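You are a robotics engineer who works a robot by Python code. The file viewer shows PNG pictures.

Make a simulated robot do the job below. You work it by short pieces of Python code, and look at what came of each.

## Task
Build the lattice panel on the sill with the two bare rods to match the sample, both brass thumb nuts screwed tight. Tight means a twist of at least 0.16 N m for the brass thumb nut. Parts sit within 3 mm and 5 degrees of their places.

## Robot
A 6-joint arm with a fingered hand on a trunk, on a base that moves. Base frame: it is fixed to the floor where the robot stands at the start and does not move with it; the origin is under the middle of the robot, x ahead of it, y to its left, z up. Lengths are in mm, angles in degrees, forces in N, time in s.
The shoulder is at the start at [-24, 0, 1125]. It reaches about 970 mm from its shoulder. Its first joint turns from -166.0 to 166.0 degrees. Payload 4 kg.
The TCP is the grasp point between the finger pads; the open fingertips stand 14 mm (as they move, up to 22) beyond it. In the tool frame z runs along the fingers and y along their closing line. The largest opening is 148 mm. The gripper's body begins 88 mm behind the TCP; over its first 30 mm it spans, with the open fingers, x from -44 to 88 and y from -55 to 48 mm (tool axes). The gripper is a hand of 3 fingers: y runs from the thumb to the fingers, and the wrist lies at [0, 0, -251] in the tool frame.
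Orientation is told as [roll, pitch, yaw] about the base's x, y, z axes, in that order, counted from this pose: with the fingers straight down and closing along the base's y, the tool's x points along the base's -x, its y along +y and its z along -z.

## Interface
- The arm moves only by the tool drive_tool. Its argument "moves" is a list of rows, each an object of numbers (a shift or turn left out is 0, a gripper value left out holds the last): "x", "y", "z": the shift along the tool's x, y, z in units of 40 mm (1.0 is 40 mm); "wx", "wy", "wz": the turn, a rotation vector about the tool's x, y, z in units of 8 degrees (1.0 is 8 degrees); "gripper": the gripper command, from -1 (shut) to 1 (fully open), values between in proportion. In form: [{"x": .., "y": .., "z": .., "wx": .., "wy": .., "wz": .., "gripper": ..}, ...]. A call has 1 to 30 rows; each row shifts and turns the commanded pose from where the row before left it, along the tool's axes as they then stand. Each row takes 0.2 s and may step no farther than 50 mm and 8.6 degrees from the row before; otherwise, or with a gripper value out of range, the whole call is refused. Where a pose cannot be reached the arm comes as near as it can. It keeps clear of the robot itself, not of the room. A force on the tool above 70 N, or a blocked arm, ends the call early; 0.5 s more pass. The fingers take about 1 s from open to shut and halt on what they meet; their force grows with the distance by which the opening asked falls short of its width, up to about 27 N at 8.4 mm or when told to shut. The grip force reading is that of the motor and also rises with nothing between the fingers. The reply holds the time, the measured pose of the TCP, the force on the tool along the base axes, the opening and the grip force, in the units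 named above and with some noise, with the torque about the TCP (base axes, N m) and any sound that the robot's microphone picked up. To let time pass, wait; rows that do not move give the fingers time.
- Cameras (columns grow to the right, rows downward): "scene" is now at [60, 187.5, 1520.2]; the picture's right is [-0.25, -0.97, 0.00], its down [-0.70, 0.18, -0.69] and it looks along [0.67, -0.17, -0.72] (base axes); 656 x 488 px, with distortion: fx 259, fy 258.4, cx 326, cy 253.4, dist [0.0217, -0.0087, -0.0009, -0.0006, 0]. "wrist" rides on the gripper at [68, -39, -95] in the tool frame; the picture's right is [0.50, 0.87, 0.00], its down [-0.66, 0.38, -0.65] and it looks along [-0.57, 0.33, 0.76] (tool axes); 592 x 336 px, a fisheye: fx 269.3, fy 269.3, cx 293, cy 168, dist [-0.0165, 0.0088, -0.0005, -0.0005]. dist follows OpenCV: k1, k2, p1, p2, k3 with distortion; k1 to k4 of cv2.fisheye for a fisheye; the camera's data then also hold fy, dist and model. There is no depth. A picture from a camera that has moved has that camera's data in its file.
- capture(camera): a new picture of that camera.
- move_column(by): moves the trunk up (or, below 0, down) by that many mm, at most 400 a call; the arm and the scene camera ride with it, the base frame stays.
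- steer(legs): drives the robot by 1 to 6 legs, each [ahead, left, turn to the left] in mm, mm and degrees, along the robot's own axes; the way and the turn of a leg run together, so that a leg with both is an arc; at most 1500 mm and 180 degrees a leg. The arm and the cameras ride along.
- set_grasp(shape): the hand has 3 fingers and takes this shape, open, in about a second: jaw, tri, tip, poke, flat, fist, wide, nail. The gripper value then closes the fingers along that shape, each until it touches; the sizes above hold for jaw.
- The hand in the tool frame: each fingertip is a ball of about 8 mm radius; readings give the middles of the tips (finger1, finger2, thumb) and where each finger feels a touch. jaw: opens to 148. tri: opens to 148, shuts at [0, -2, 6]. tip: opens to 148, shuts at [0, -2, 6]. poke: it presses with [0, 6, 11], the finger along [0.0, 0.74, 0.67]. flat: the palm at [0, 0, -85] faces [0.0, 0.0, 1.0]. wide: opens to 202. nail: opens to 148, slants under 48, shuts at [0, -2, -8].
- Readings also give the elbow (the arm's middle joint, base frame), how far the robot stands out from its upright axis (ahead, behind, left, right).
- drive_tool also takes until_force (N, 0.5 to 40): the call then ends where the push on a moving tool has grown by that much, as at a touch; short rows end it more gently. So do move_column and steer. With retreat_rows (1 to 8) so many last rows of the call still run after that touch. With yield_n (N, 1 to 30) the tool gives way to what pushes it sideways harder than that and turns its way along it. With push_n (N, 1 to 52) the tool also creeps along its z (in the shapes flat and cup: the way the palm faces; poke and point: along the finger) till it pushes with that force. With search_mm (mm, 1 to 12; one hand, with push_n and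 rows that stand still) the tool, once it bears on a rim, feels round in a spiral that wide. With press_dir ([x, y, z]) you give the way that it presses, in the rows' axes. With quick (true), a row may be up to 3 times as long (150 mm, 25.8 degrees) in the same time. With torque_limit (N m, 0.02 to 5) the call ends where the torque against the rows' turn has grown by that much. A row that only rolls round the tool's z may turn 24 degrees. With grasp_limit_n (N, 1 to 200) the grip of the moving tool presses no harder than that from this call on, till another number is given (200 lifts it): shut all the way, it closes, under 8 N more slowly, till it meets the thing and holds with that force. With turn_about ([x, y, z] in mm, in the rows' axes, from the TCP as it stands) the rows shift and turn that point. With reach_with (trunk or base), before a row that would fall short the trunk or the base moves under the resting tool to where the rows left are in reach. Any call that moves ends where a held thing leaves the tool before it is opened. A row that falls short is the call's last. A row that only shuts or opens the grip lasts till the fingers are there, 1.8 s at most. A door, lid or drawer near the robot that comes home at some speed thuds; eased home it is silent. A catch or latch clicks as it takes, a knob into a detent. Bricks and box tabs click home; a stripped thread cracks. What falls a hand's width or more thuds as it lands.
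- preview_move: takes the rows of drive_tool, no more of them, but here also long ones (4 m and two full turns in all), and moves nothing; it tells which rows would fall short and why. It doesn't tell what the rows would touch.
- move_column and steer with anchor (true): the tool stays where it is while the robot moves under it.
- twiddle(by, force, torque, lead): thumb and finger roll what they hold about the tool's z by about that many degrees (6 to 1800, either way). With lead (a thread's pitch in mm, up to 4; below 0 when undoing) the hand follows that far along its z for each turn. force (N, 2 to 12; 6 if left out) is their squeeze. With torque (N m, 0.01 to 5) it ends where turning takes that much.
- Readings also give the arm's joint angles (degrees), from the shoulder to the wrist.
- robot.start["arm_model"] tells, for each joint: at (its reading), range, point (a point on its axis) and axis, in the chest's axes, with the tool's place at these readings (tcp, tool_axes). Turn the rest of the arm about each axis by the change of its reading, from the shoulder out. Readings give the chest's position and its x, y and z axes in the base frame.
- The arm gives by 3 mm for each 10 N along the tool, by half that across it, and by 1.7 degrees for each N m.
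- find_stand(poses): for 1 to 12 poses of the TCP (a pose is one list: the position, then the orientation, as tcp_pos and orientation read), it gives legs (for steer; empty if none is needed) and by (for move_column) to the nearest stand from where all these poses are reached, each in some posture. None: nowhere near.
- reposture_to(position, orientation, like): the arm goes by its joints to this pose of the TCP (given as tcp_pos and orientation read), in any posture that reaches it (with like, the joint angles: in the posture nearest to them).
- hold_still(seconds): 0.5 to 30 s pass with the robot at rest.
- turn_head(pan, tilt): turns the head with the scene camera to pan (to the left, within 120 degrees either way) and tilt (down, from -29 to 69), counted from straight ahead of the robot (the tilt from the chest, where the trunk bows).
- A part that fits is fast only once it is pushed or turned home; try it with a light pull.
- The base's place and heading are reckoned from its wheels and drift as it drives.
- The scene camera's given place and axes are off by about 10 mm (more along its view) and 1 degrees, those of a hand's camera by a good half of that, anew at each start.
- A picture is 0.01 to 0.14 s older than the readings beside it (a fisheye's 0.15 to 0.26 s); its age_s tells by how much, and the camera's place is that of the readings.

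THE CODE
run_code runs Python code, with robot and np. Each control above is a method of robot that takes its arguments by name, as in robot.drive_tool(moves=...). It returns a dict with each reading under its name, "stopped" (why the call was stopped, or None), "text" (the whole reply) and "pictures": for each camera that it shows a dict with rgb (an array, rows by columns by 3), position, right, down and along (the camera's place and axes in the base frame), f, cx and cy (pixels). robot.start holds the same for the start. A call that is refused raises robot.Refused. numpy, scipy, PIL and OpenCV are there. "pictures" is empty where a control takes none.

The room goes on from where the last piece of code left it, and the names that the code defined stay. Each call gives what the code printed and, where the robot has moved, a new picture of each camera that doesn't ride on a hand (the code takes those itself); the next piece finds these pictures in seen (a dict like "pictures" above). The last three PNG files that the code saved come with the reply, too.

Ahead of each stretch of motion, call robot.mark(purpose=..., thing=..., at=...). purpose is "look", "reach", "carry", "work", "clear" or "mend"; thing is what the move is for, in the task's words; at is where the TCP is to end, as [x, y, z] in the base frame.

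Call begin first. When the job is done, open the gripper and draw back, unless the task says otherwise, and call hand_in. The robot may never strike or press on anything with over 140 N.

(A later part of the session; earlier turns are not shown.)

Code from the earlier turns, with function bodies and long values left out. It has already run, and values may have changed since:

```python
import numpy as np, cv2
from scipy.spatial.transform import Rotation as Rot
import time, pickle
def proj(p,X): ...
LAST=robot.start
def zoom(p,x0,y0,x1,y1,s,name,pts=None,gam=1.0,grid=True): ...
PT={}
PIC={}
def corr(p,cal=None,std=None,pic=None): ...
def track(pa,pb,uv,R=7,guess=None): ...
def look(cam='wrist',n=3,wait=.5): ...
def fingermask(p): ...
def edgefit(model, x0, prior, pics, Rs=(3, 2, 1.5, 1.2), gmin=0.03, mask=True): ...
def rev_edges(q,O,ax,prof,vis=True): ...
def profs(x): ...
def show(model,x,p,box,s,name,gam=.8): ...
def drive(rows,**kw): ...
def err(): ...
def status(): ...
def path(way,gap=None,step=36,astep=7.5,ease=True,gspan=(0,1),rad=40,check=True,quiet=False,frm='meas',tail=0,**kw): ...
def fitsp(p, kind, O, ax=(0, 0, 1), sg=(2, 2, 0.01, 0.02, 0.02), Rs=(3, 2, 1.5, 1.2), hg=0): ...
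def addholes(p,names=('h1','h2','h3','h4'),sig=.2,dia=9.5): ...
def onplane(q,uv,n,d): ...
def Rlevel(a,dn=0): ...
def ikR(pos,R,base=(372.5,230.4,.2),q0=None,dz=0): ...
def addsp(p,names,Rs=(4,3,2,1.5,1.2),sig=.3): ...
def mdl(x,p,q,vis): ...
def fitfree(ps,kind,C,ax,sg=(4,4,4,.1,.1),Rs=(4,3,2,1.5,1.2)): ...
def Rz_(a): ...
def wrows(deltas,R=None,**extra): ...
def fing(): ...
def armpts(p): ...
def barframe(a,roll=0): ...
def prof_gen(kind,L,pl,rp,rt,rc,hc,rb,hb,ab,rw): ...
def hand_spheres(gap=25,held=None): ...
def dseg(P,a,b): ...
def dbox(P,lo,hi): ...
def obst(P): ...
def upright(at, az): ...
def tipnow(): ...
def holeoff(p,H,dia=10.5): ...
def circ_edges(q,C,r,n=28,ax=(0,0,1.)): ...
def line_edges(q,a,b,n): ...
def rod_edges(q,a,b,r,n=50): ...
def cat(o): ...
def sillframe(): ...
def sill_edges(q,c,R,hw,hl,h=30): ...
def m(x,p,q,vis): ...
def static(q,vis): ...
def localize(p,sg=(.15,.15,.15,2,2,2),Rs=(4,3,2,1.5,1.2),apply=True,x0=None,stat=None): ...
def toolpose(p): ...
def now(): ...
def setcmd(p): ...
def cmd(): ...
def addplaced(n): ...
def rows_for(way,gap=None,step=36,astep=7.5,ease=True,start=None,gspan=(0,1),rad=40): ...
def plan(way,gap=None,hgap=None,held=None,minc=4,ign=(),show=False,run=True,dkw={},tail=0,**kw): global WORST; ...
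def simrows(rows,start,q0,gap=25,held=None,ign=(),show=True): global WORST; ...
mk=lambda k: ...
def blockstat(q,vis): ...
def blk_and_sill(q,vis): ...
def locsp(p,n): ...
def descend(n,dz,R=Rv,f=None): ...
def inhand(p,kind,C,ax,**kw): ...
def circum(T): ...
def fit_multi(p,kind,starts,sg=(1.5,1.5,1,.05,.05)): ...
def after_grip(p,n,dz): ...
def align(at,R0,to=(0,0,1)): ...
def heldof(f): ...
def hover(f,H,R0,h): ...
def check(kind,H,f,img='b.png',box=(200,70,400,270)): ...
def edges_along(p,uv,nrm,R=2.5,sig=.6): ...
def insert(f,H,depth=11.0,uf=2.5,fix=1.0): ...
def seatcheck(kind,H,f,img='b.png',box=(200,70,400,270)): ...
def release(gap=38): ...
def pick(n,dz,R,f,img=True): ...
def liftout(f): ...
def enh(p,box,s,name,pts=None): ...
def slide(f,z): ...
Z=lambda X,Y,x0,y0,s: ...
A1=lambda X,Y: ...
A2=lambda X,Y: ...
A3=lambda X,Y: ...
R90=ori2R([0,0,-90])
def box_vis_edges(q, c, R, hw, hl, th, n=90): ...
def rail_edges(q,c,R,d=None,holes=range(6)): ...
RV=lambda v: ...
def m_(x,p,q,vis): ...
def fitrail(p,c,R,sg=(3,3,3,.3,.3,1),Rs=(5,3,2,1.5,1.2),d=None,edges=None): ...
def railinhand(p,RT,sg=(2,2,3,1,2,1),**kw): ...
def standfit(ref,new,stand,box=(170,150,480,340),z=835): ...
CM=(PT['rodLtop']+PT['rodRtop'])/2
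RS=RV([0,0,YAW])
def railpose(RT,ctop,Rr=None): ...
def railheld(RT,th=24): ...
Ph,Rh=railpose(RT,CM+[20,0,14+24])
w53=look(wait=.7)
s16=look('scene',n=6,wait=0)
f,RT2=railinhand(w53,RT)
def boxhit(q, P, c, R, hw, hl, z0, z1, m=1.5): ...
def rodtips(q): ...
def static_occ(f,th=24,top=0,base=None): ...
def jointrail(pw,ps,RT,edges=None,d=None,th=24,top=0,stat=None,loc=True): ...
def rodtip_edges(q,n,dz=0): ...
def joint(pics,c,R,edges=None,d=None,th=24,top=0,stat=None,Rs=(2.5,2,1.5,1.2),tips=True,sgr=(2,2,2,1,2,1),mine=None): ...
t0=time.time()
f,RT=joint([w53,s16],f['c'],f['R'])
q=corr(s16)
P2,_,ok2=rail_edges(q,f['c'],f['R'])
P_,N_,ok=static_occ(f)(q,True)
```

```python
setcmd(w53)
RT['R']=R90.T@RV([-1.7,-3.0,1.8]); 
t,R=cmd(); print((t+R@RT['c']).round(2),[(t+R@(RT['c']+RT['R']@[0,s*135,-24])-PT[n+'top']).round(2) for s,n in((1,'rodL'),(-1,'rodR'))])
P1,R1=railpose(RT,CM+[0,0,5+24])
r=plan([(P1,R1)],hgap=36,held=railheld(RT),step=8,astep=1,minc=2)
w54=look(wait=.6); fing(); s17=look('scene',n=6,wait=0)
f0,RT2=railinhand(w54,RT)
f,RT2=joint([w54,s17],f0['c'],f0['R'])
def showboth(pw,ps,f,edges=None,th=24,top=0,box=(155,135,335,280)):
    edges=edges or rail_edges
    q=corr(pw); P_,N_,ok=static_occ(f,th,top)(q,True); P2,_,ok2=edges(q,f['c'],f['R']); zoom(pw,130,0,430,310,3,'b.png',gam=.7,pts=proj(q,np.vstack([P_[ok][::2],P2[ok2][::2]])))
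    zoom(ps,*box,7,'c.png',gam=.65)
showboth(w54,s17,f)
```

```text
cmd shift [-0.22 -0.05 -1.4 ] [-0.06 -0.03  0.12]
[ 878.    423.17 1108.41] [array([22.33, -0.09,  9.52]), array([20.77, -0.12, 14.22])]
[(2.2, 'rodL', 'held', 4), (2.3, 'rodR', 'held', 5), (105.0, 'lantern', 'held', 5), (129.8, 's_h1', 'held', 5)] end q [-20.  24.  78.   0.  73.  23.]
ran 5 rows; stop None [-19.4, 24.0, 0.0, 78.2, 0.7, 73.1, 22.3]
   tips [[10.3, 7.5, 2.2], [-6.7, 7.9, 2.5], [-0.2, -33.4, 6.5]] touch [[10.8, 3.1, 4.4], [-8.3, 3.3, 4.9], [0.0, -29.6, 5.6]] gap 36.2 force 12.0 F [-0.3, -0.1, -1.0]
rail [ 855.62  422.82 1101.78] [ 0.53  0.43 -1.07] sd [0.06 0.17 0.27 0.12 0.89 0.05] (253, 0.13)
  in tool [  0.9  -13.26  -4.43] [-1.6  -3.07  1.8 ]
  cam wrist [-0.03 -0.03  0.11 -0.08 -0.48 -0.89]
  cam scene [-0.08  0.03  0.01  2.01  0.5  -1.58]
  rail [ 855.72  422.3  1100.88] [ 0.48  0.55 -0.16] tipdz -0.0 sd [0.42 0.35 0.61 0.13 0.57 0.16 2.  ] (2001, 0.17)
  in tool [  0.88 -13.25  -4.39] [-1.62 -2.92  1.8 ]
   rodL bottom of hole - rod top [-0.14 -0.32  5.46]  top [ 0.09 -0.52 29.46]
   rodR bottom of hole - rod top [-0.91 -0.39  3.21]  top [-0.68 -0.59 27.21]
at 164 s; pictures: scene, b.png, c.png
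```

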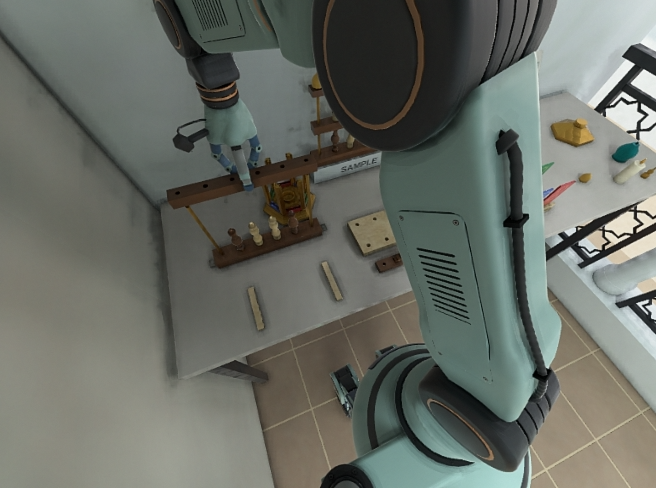

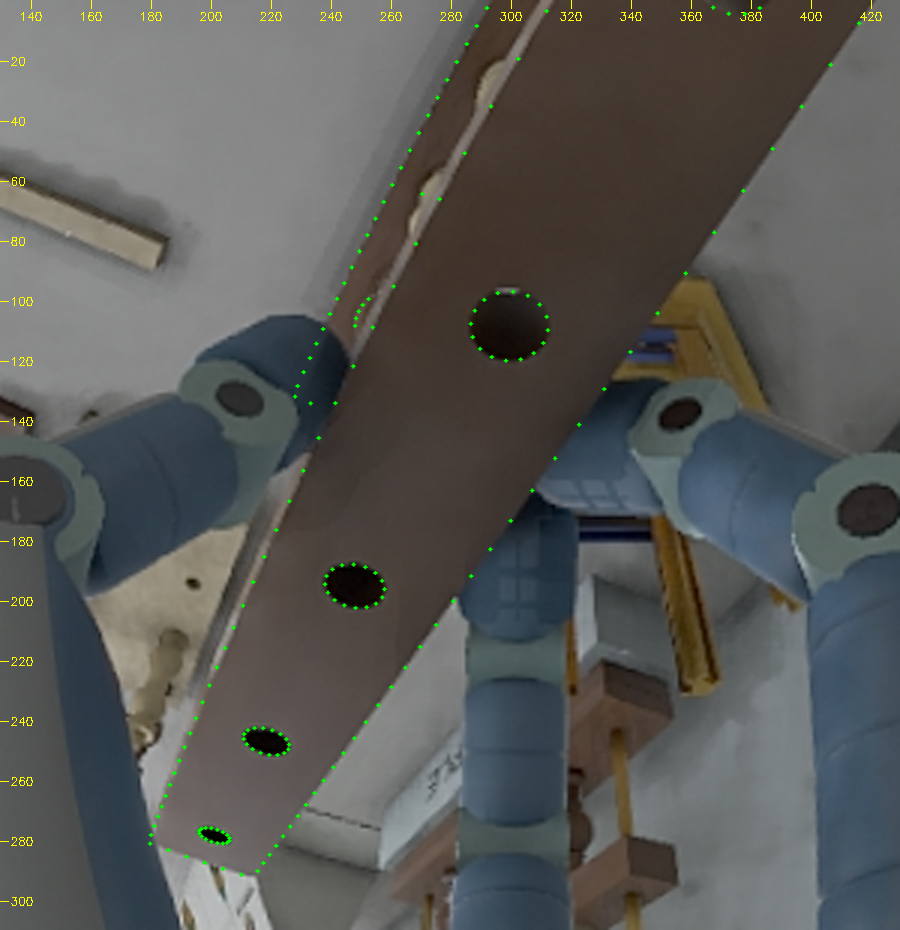

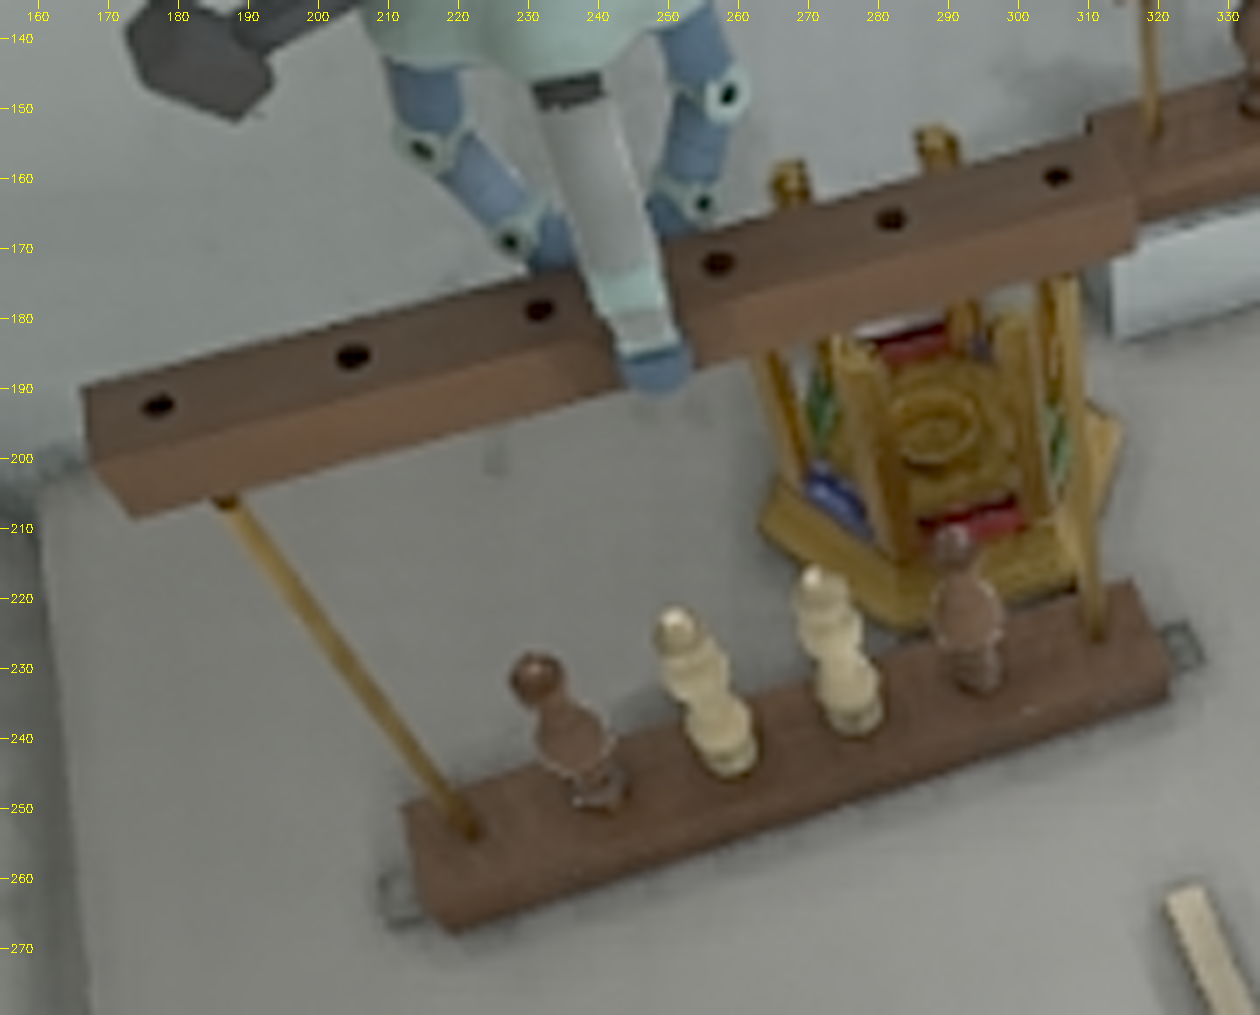

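```python
setcmd(w54); RT=RT2
P1,R1=railpose(RT,CM+[0,0,2.5+24],RV([.1,0,0])@RS)
rows,_,_=rows_for([(P1,R1)],step=3,astep=1,ease=False); rows+=[{'x':0.}]
rows+=wrows([[0,0,-s] for s in(1,1.2,1.3,1.4,1.5,1.5,1.4,1.0)],R1)
r=drive(rows,until_force=2.5); print(r['stopped']); fing()
w55=look(wait=.6); fing(); print(LAST['mean force'],LAST['torque']); s18=look('scene',n=6,wait=0)
f0,RT2=railinhand(w55,RT)
f,RT2=joint([w55,s18],f0['c'],f0['R']); showboth(w55,s18,f)
```

```text
cmd shift [-0.34 -0.49 -0.7 ] [ 0.4   0.47 -0.16]
None
   tips [[10.3, 7.5, 2.2], [-6.7, 7.9, 2.5], [-0.2, -33.4, 6.5]] touch [[10.7, 2.0, 3.1], [-7.3, 2.9, 4.7], [0.2, -28.5, 6.0]] gap 36.2 force 12.8 F [-0.2, 0.6, -0.7]
   tips [[10.3, 7.5, 2.2], [-6.7, 7.9, 2.5], [-0.2, -33.4, 6.5]] touch [[11.1, 1.7, 4.1], [-6.6, 2.9, 5.1], [1.2, -28.8, 5.7]] gap 36.2 force 12.3 F [0.5, -0.2, -1.3]
[0.09, 0.03, -1.52] [-0.01, -0.01, 0.04]
rail [ 855.77  422.47 1089.55] [ 0.18 -0.79 -0.55] sd [0.06 0.16 0.25 0.11 0.88 0.05] (252, 0.12)
  in tool [  0.86 -13.25  -4.32] [-1.57 -3.44  1.75]
  cam wrist [ 0.01 -0.04  0.06  0.58  0.6  -1.08]
  cam scene [-0.08  0.04  0.02  1.84  0.31 -1.16]
  rail [ 856.46  423.2  1088.65] [0.26 0.04 0.31] tipdz -0.0 sd [0.46 0.31 0.62 0.12 0.6  0.13 2.  ] (2047, 0.18)
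  in tool [  0.96 -13.27  -4.49] [-1.52 -2.57  1.75]
   rodL bottom of hole - rod top [-0.31  0.51 -7.29]  top [-0.3   0.4  16.71]
   rodR bottom of hole - rod top [ 1.17  0.4  -8.51]  top [ 1.19  0.29 15.49]
at 167 s; pictures: scene, b.png, c.png
```

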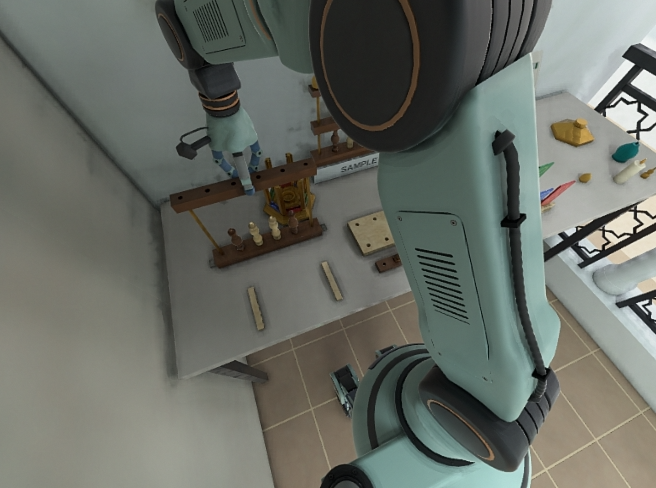

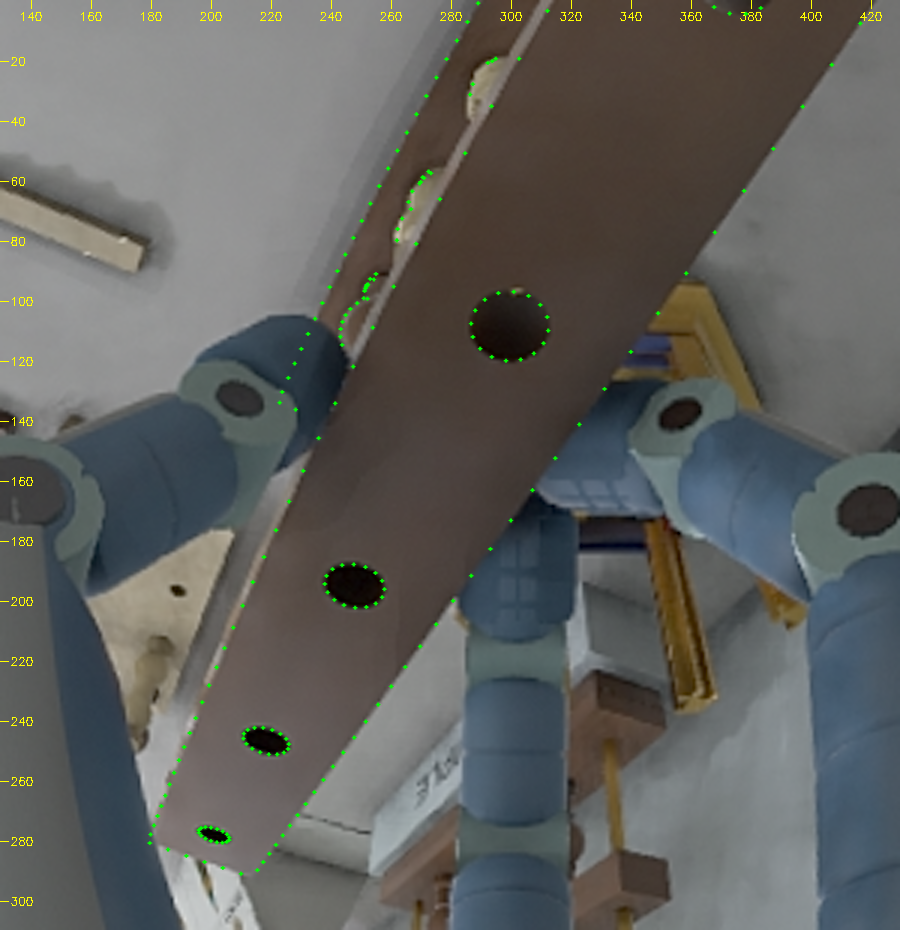

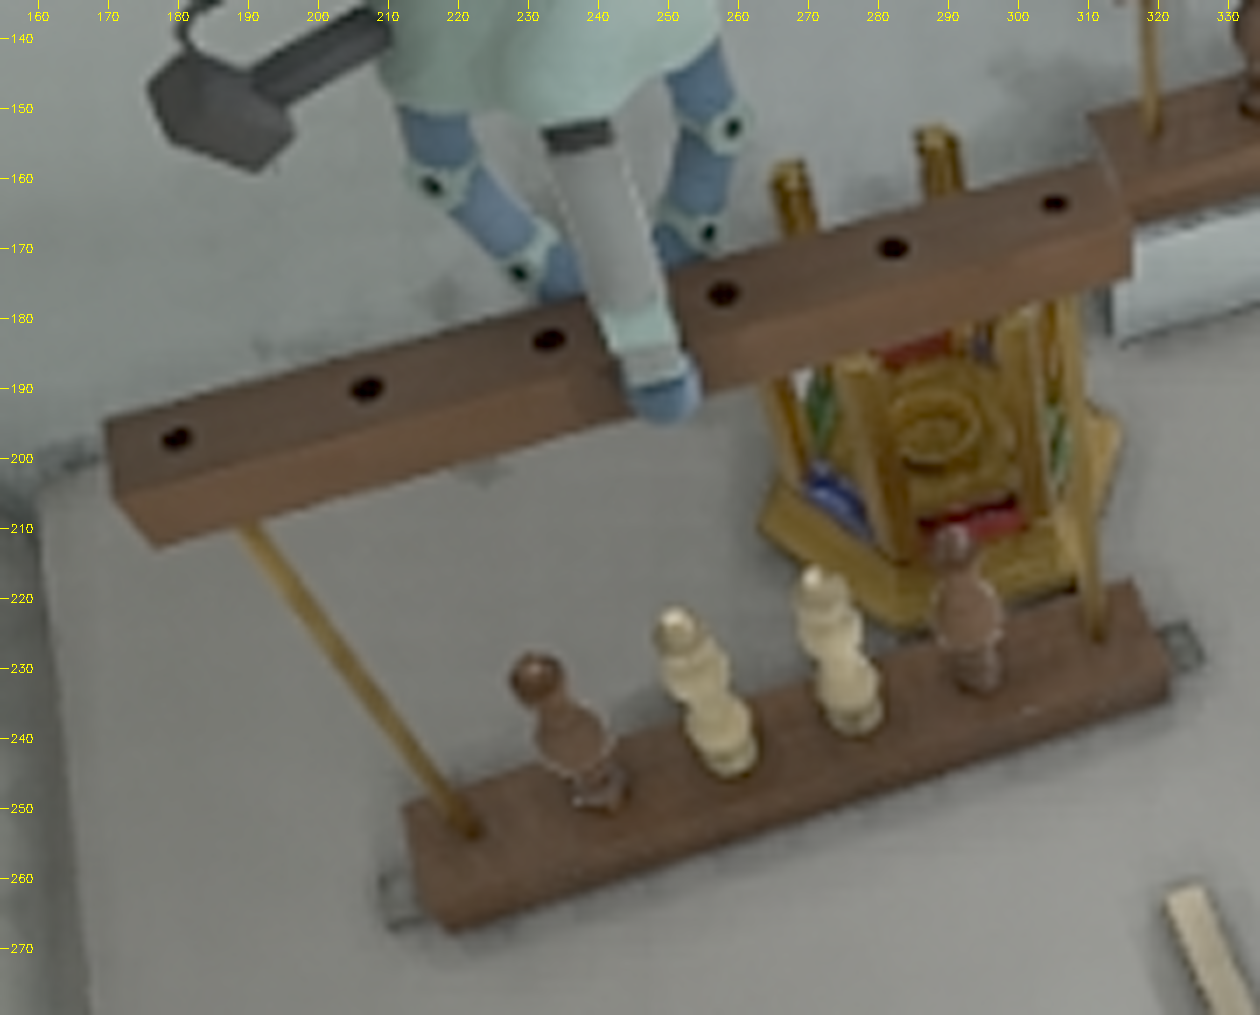

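```python
setcmd(w55); RT=RT2; RT['R']=R90.T@RV([-1.55,-3.0,1.76])
def slide_to(ztop,uf=3,step=4.8,off=(0,0)):
    P1,R1=railpose(RT,[CM[0]+off[0],CM[1]+off[1],ztop]); t,R=cmd()
    # the sideways trim is made in the first rows
    Pa=P1.copy(); Pa[2]=t[2]-min(6,(t[2]-P1[2])*.3)
    rows,_,_=rows_for([(Pa,R1),(P1,R1)],step=step,astep=.5,rad=3); print(len(rows))
    r=drive(rows,until_force=uf); print('stop',r['stopped']); fing(); return r
def railcheck(edges=None,d=None,th=24,top=0,**kw):
    pw=look(wait=.6); fing(); print(LAST['mean force'],LAST['torque']); ps=look('scene',n=6,wait=0)
    f0,T=railinhand(pw,RT,edges=edges,d=d); f,T=joint([pw,ps],f0['c'],f0['R'],edges=edges,d=d,th=th,top=top,**kw); showboth(pw,ps,f,edges,th,top); return pw,ps,f,T
r=slide_to(1030)
w56,s19,f,RT2=railcheck()
```

```text
cmd shift [ 0.5   0.35 -0.14] [ 0.05 -0.3   0.37]
14
stop stopped in row 14: the force on the tool changed by as much as was asked; the commanded pose now lies on the row's line, as far along as the tool got
   tips [[10.2, 7.1, 3.0], [-6.9, 9.3, 2.8], [-0.2, -33.4, 6.5]] touch [[10.7, 2.7, 5.0], [-8.5, 3.0, 6.3], [0.1, -28.6, 6.7]] gap 36.3 force 11.8 F [2.4, -0.5, -2.1]
   tips [[10.2, 7.1, 3.0], [-7.2, 7.5, 2.9], [-0.2, -33.4, 6.5]] touch [[10.2, 2.4, 4.5], [-8.9, 2.4, 6.1], [0.4, -29.6, 6.3]] gap 36.3 force 11.8 F [2.5, 0.9, -2.0]
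[1.77, 0.12, -2.11] [0.05, -0.05, 0.03]
rail [ 855.24  423.05 1034.59] [-0.75  0.28 -0.81] sd [0.06 0.18 0.28 0.14 0.93 0.05] (248, 0.14)
  in tool [  0.99 -13.07  -4.17] [-2.27 -2.94  1.93]
  cam wrist [-0.   -0.04  0.   -0.09 -0.2  -1.16]
  cam scene [-0.07  0.02  0.01  1.59  0.36 -1.25]
  rail [ 855.22  422.84 1033.45] [-0.74  0.5  -0.01] tipdz -0.43 sd [0.22 0.29 0.48 0.12 0.64 0.09 0.57] (2031, 0.19)
  in tool [  1.   -13.06  -4.17] [-2.27 -2.68  1.92]
   rodL bottom of hole - rod top [ -0.99  -0.29 -64.86]  top [ -0.78   0.02 -40.86]
   rodR bottom of hole - rod top [ -1.02  -0.36 -61.33]  top [ -0.81  -0.05 -37.34]
at 171 s; pictures: scene, b.png, c.png
```

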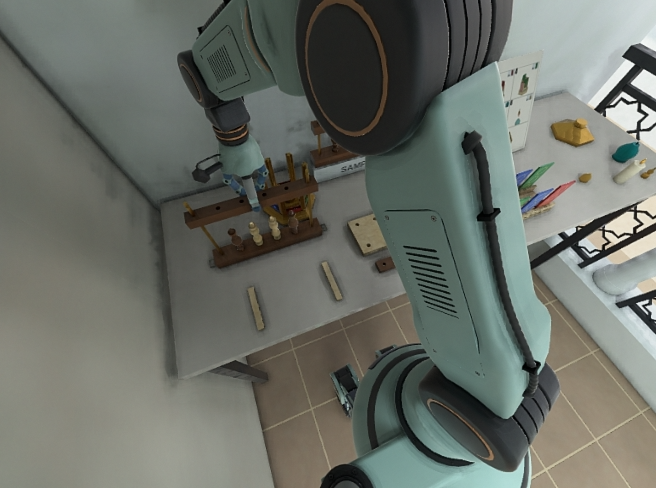

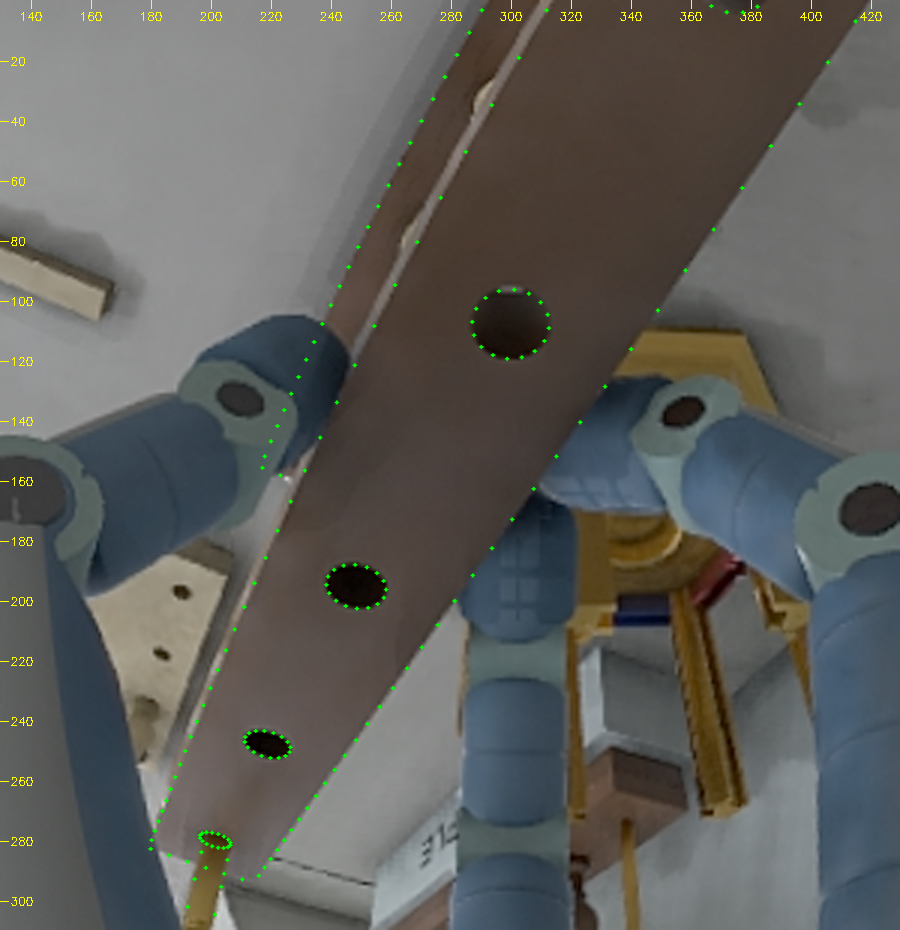

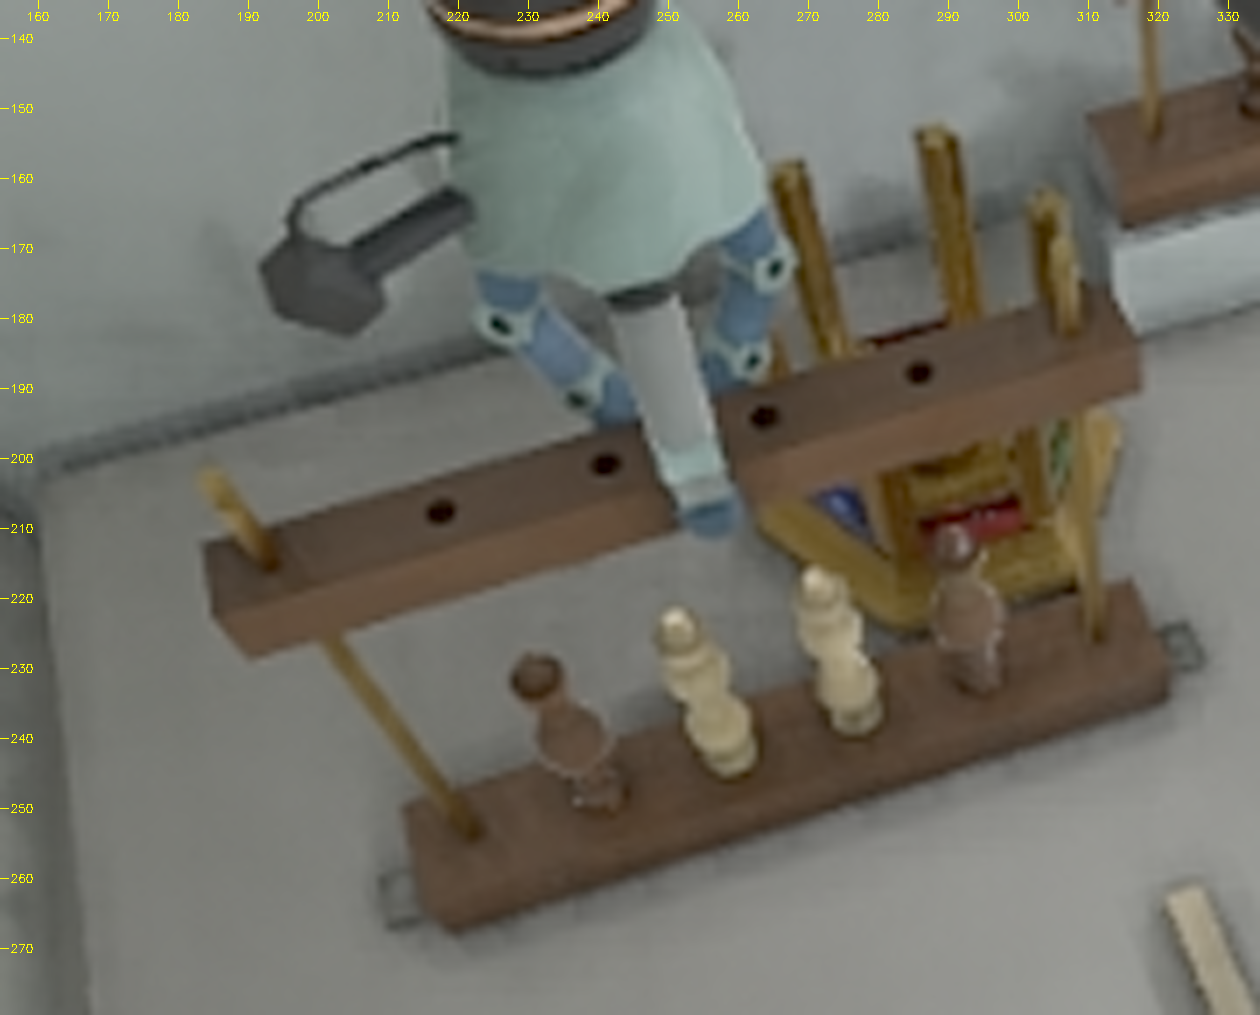

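```python
setcmd(w56); RT=RT2; RT['R']=R90.T@RV([-2.27,-2.9,1.92])
def slide_to(ztop,uf=3,step=4.8,off0=(0,0),off1=(0,0)):
    P1,R1=railpose(RT,[CM[0]+off1[0],CM[1]+off1[1],ztop]); t,R=cmd()
    Pa,_=railpose(RT,[CM[0]+off0[0],CM[1]+off0[1],ztop]); Pa[2]=t[2]-min(4,(t[2]-P1[2])*.3)
    rows,_,_=rows_for([(Pa,R1),(P1,R1)],step=step,astep=.5,rad=2); print(len(rows))
    r=drive(rows,until_force=uf); print('stop',r['stopped']); fing(); return r
r=slide_to(946.8+24+4,uf=4,off0=(.5,0),off1=(1.4,.2))
w57,s20,f,RT2=railcheck()
```

```text
cmd shift [ 0.82  0.41 -1.37] [ 0.13 -0.08 -0.02]
15
stop None
   tips [[11.8, 8.3, 2.5], [-8.2, 7.6, 2.8], [-0.2, -33.4, 6.5]] touch [[11.4, 2.0, 5.2], [-8.3, 3.0, 6.3], [0.1, -29.8, 6.1]] gap 36.4 force 12.2 F [0.0, 0.1, -1.5]
   tips [[11.8, 8.3, 2.5], [-8.2, 7.6, 2.8], [-0.2, -33.4, 6.5]] touch [[10.9, 2.3, 5.2], [-8.4, 2.1, 5.8], [0.4, -29.7, 5.8]] gap 36.4 force 11.9 F [0.3, 0.0, -1.8]
[-0.28, 0.08, -1.63] [-0.01, -0.01, 0.03]
rail [857.28 422.12 974.85] [ 0.71  0.32 -0.87] sd [0.06 0.16 0.26 0.12 0.83 0.05] (252, 0.1)
  in tool [  0.87 -13.22  -4.14] [-1.47 -2.49  1.83]
  cam wrist [-0.   -0.    0.02 -0.75  0.37 -0.39]
  cam scene [-0.16  0.02 -0.    1.59  1.35 -1.53]
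  rail [856.56 422.48 974.44] [ 0.69  0.46 -0.05] tipdz -0.47 sd [0.2  0.3  0.46 0.13 0.66 0.09 0.76] (1766, 0.19)
  in tool [  0.87 -13.2   -4.12] [-1.5  -2.34  1.83]
   rodL bottom of hole - rod top [   0.47   -0.05 -120.47]  top [  0.66  -0.34 -96.48]
   rodR bottom of hole - rod top [   0.23   -0.12 -123.73]  top [  0.42  -0.41 -99.73]
at 175 s; pictures: scene, b.png, c.png
```

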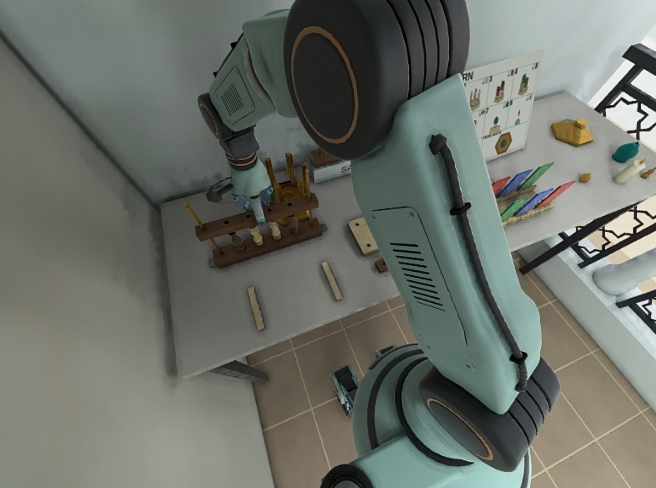

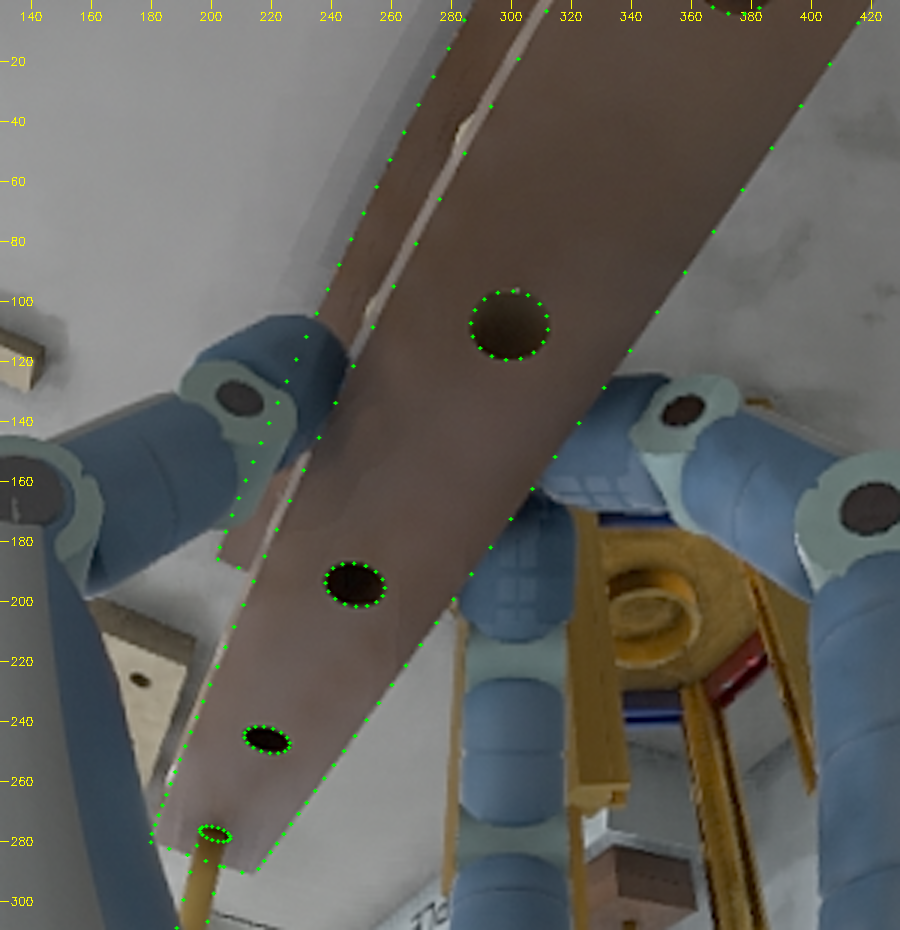

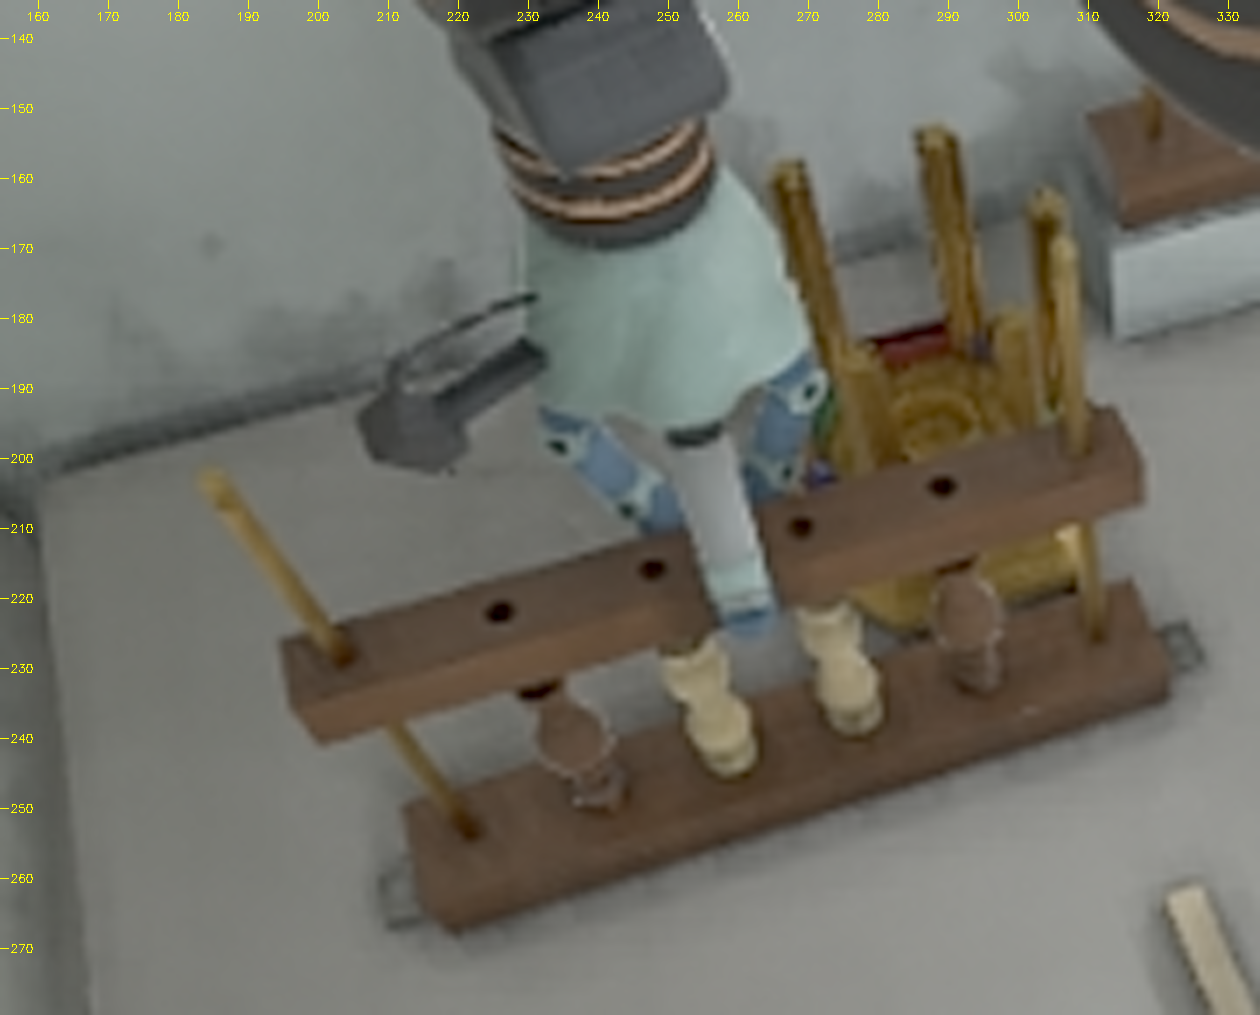

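```python
setcmd(w57); RT=RT2
r=slide_to(959.6-1.0,uf=4,step=1.6,off0=(.1,0),off1=(.3,0))
w58,s21,f,RT2=railcheck()
```

```text
cmd shift [-0.7  -0.45 -0.29] [-0.09 -0.08  0.05]
12
stop None
   tips [[11.8, 8.3, 2.5], [-8.2, 7.6, 2.8], [-0.2, -33.4, 6.5]] touch [[11.0, 1.9, 3.6], [-8.0, 3.6, 6.1], [0.4, -28.6, 6.1]] gap 36.4 force 11.7 F [-0.1, 0.3, -1.1]
   tips [[11.8, 8.3, 2.5], [-8.2, 7.6, 2.8], [-0.2, -33.4, 6.5]] touch [[11.1, 2.6, 3.9], [-7.4, 2.4, 5.8], [-0.2, -28.9, 5.9]] gap 36.4 force 12.0 F [-0.3, 0.2, -0.5]
[-0.45, -0.21, -0.7] [0.0, -0.03, 0.06]
rail [856.42 424.51 958.9 ] [-0.07  0.24 -0.75] sd [0.06 0.17 0.26 0.12 0.84 0.05] (251, 0.13)
  in tool [  0.89 -13.16  -4.09] [-1.6  -2.38  1.82]
  cam wrist [-0.02 -0.06 -0.05  0.29 -0.9   0.17]
  cam scene [-0.18  0.01  0.01  1.96  1.51 -2.04]
  rail [856.77 423.56 959.13] [-0.1  0.4  0. ] tipdz -0.74 sd [0.23 0.32 0.45 0.14 0.67 0.1  0.79] (1647, 0.21)
  in tool [  0.9  -13.15  -4.11] [-1.62 -2.16  1.81]
   rodL bottom of hole - rod top [   0.58    0.71 -137.65]  top [   0.74    0.75 -113.65]
   rodR bottom of hole - rod top [   0.59    0.62 -137.18]  top [   0.76    0.66 -113.18]
at 179 s; pictures: scene, b.png, c.png
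```

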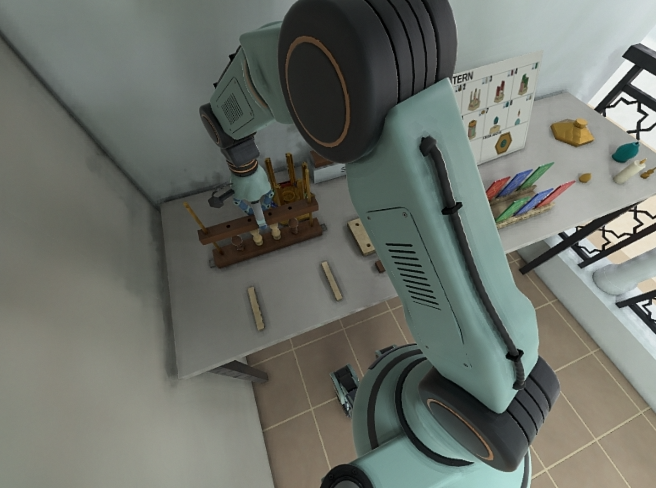

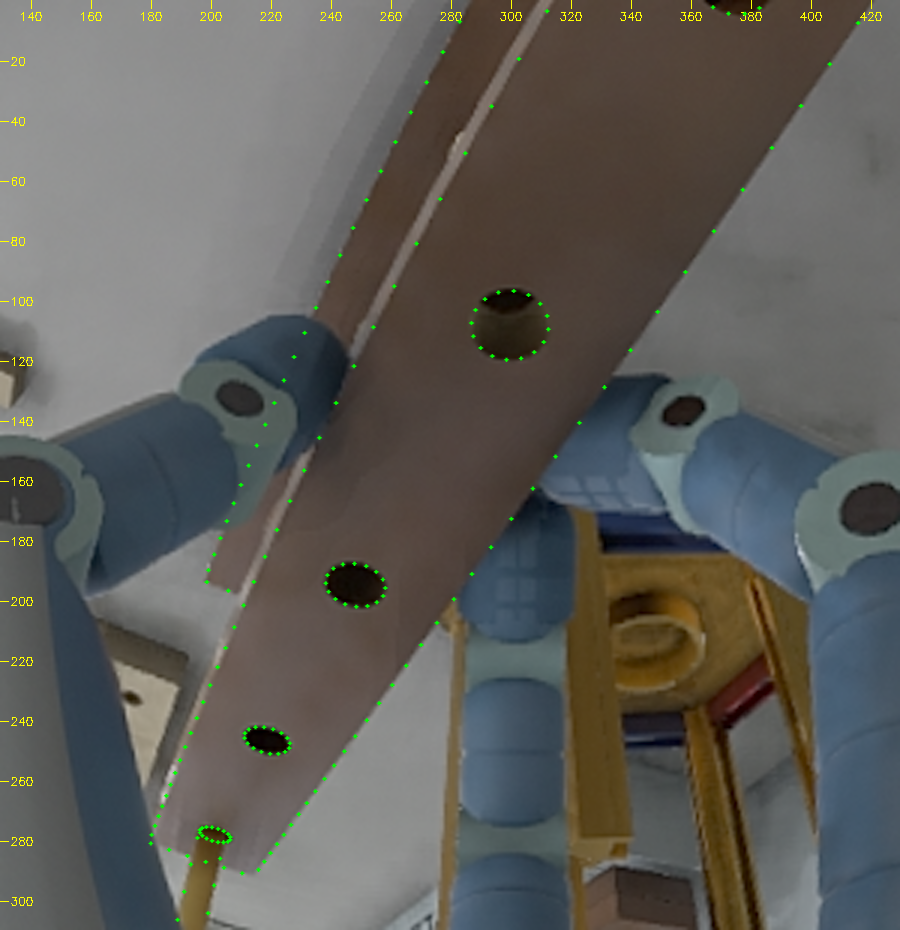

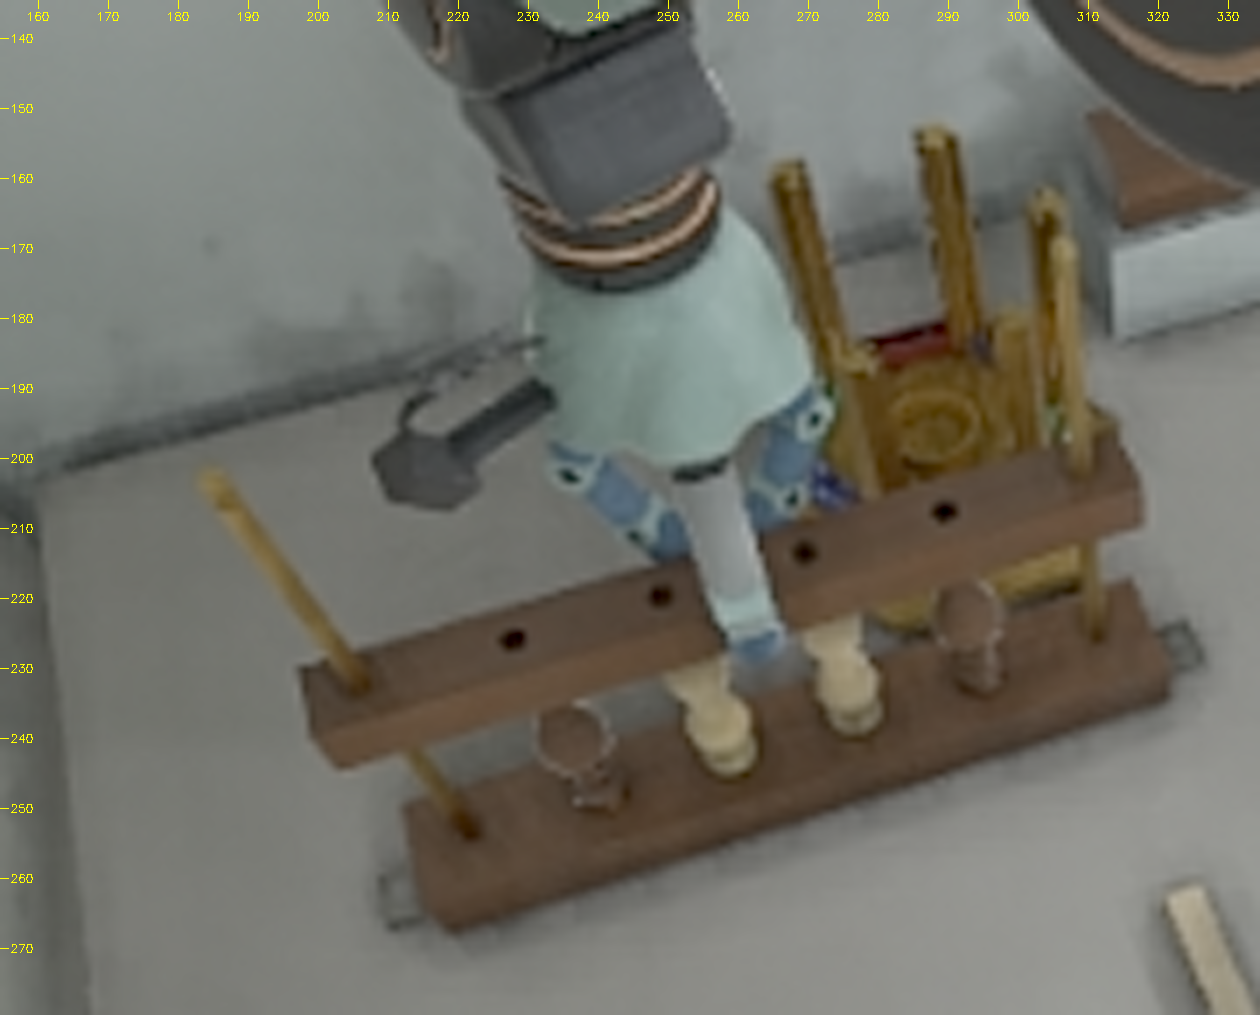

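```python
setcmd(w58); RT=RT2
robot.mark(purpose='clear',thing='middle rail',at=[865,423,1000])
release(56)
w59,s22,f,RT2=railcheck(); setcmd(w59)
MRAIL=dict(c=f['c'].copy(),R=f['R'].copy())
```

```text
cmd shift [0.38 0.68 0.5 ] [0.02 0.21 0.01]
   tips [[30.7, 18.2, 5.5], [-31.1, 17.9, 5.1], [0.3, -37.4, 6.0]] touch None gap 56.2 force 0.0 F [0.9, -0.2, -0.4]
   tips [[30.7, 18.2, 5.5], [-31.1, 17.9, 5.1], [0.3, -37.4, 6.0]] touch None gap 56.0 force 0.0 F [-0.3, 0.4, 0.0]
[-0.64, -0.36, 0.15] [0.01, 0.02, -0.01]
rail [856.42 424.5  959.  ] [-0.04  0.36 -0.72] sd [0.06 0.17 0.26 0.12 0.79 0.05] (272, 0.11)
  in tool [  0.89 -13.08  -4.11] [-1.58 -2.26  1.9 ]
  cam wrist [-0.04 -0.07 -0.04  0.3  -0.85  0.17]
  cam scene [-0.18  0.02  0.01  1.99  1.56 -1.97]
  rail [856.8  423.57 959.21] [-0.09  0.37  0.04] tipdz -0.71 sd [0.22 0.32 0.45 0.14 0.64 0.1  0.79] (1673, 0.21)
  in tool [  0.88 -13.07  -4.09] [-1.61 -2.19  1.9 ]
   rodL bottom of hole - rod top [   0.53    0.72 -137.55]  top [   0.68    0.76 -113.56]
   rodR bottom of hole - rod top [   0.73    0.62 -137.12]  top [   0.88    0.66 -113.12]
cmd shift [-0.05  0.02  0.1 ] [-0.    0.   -0.05]
at 181 s; pictures: scene, b.png, c.png
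```

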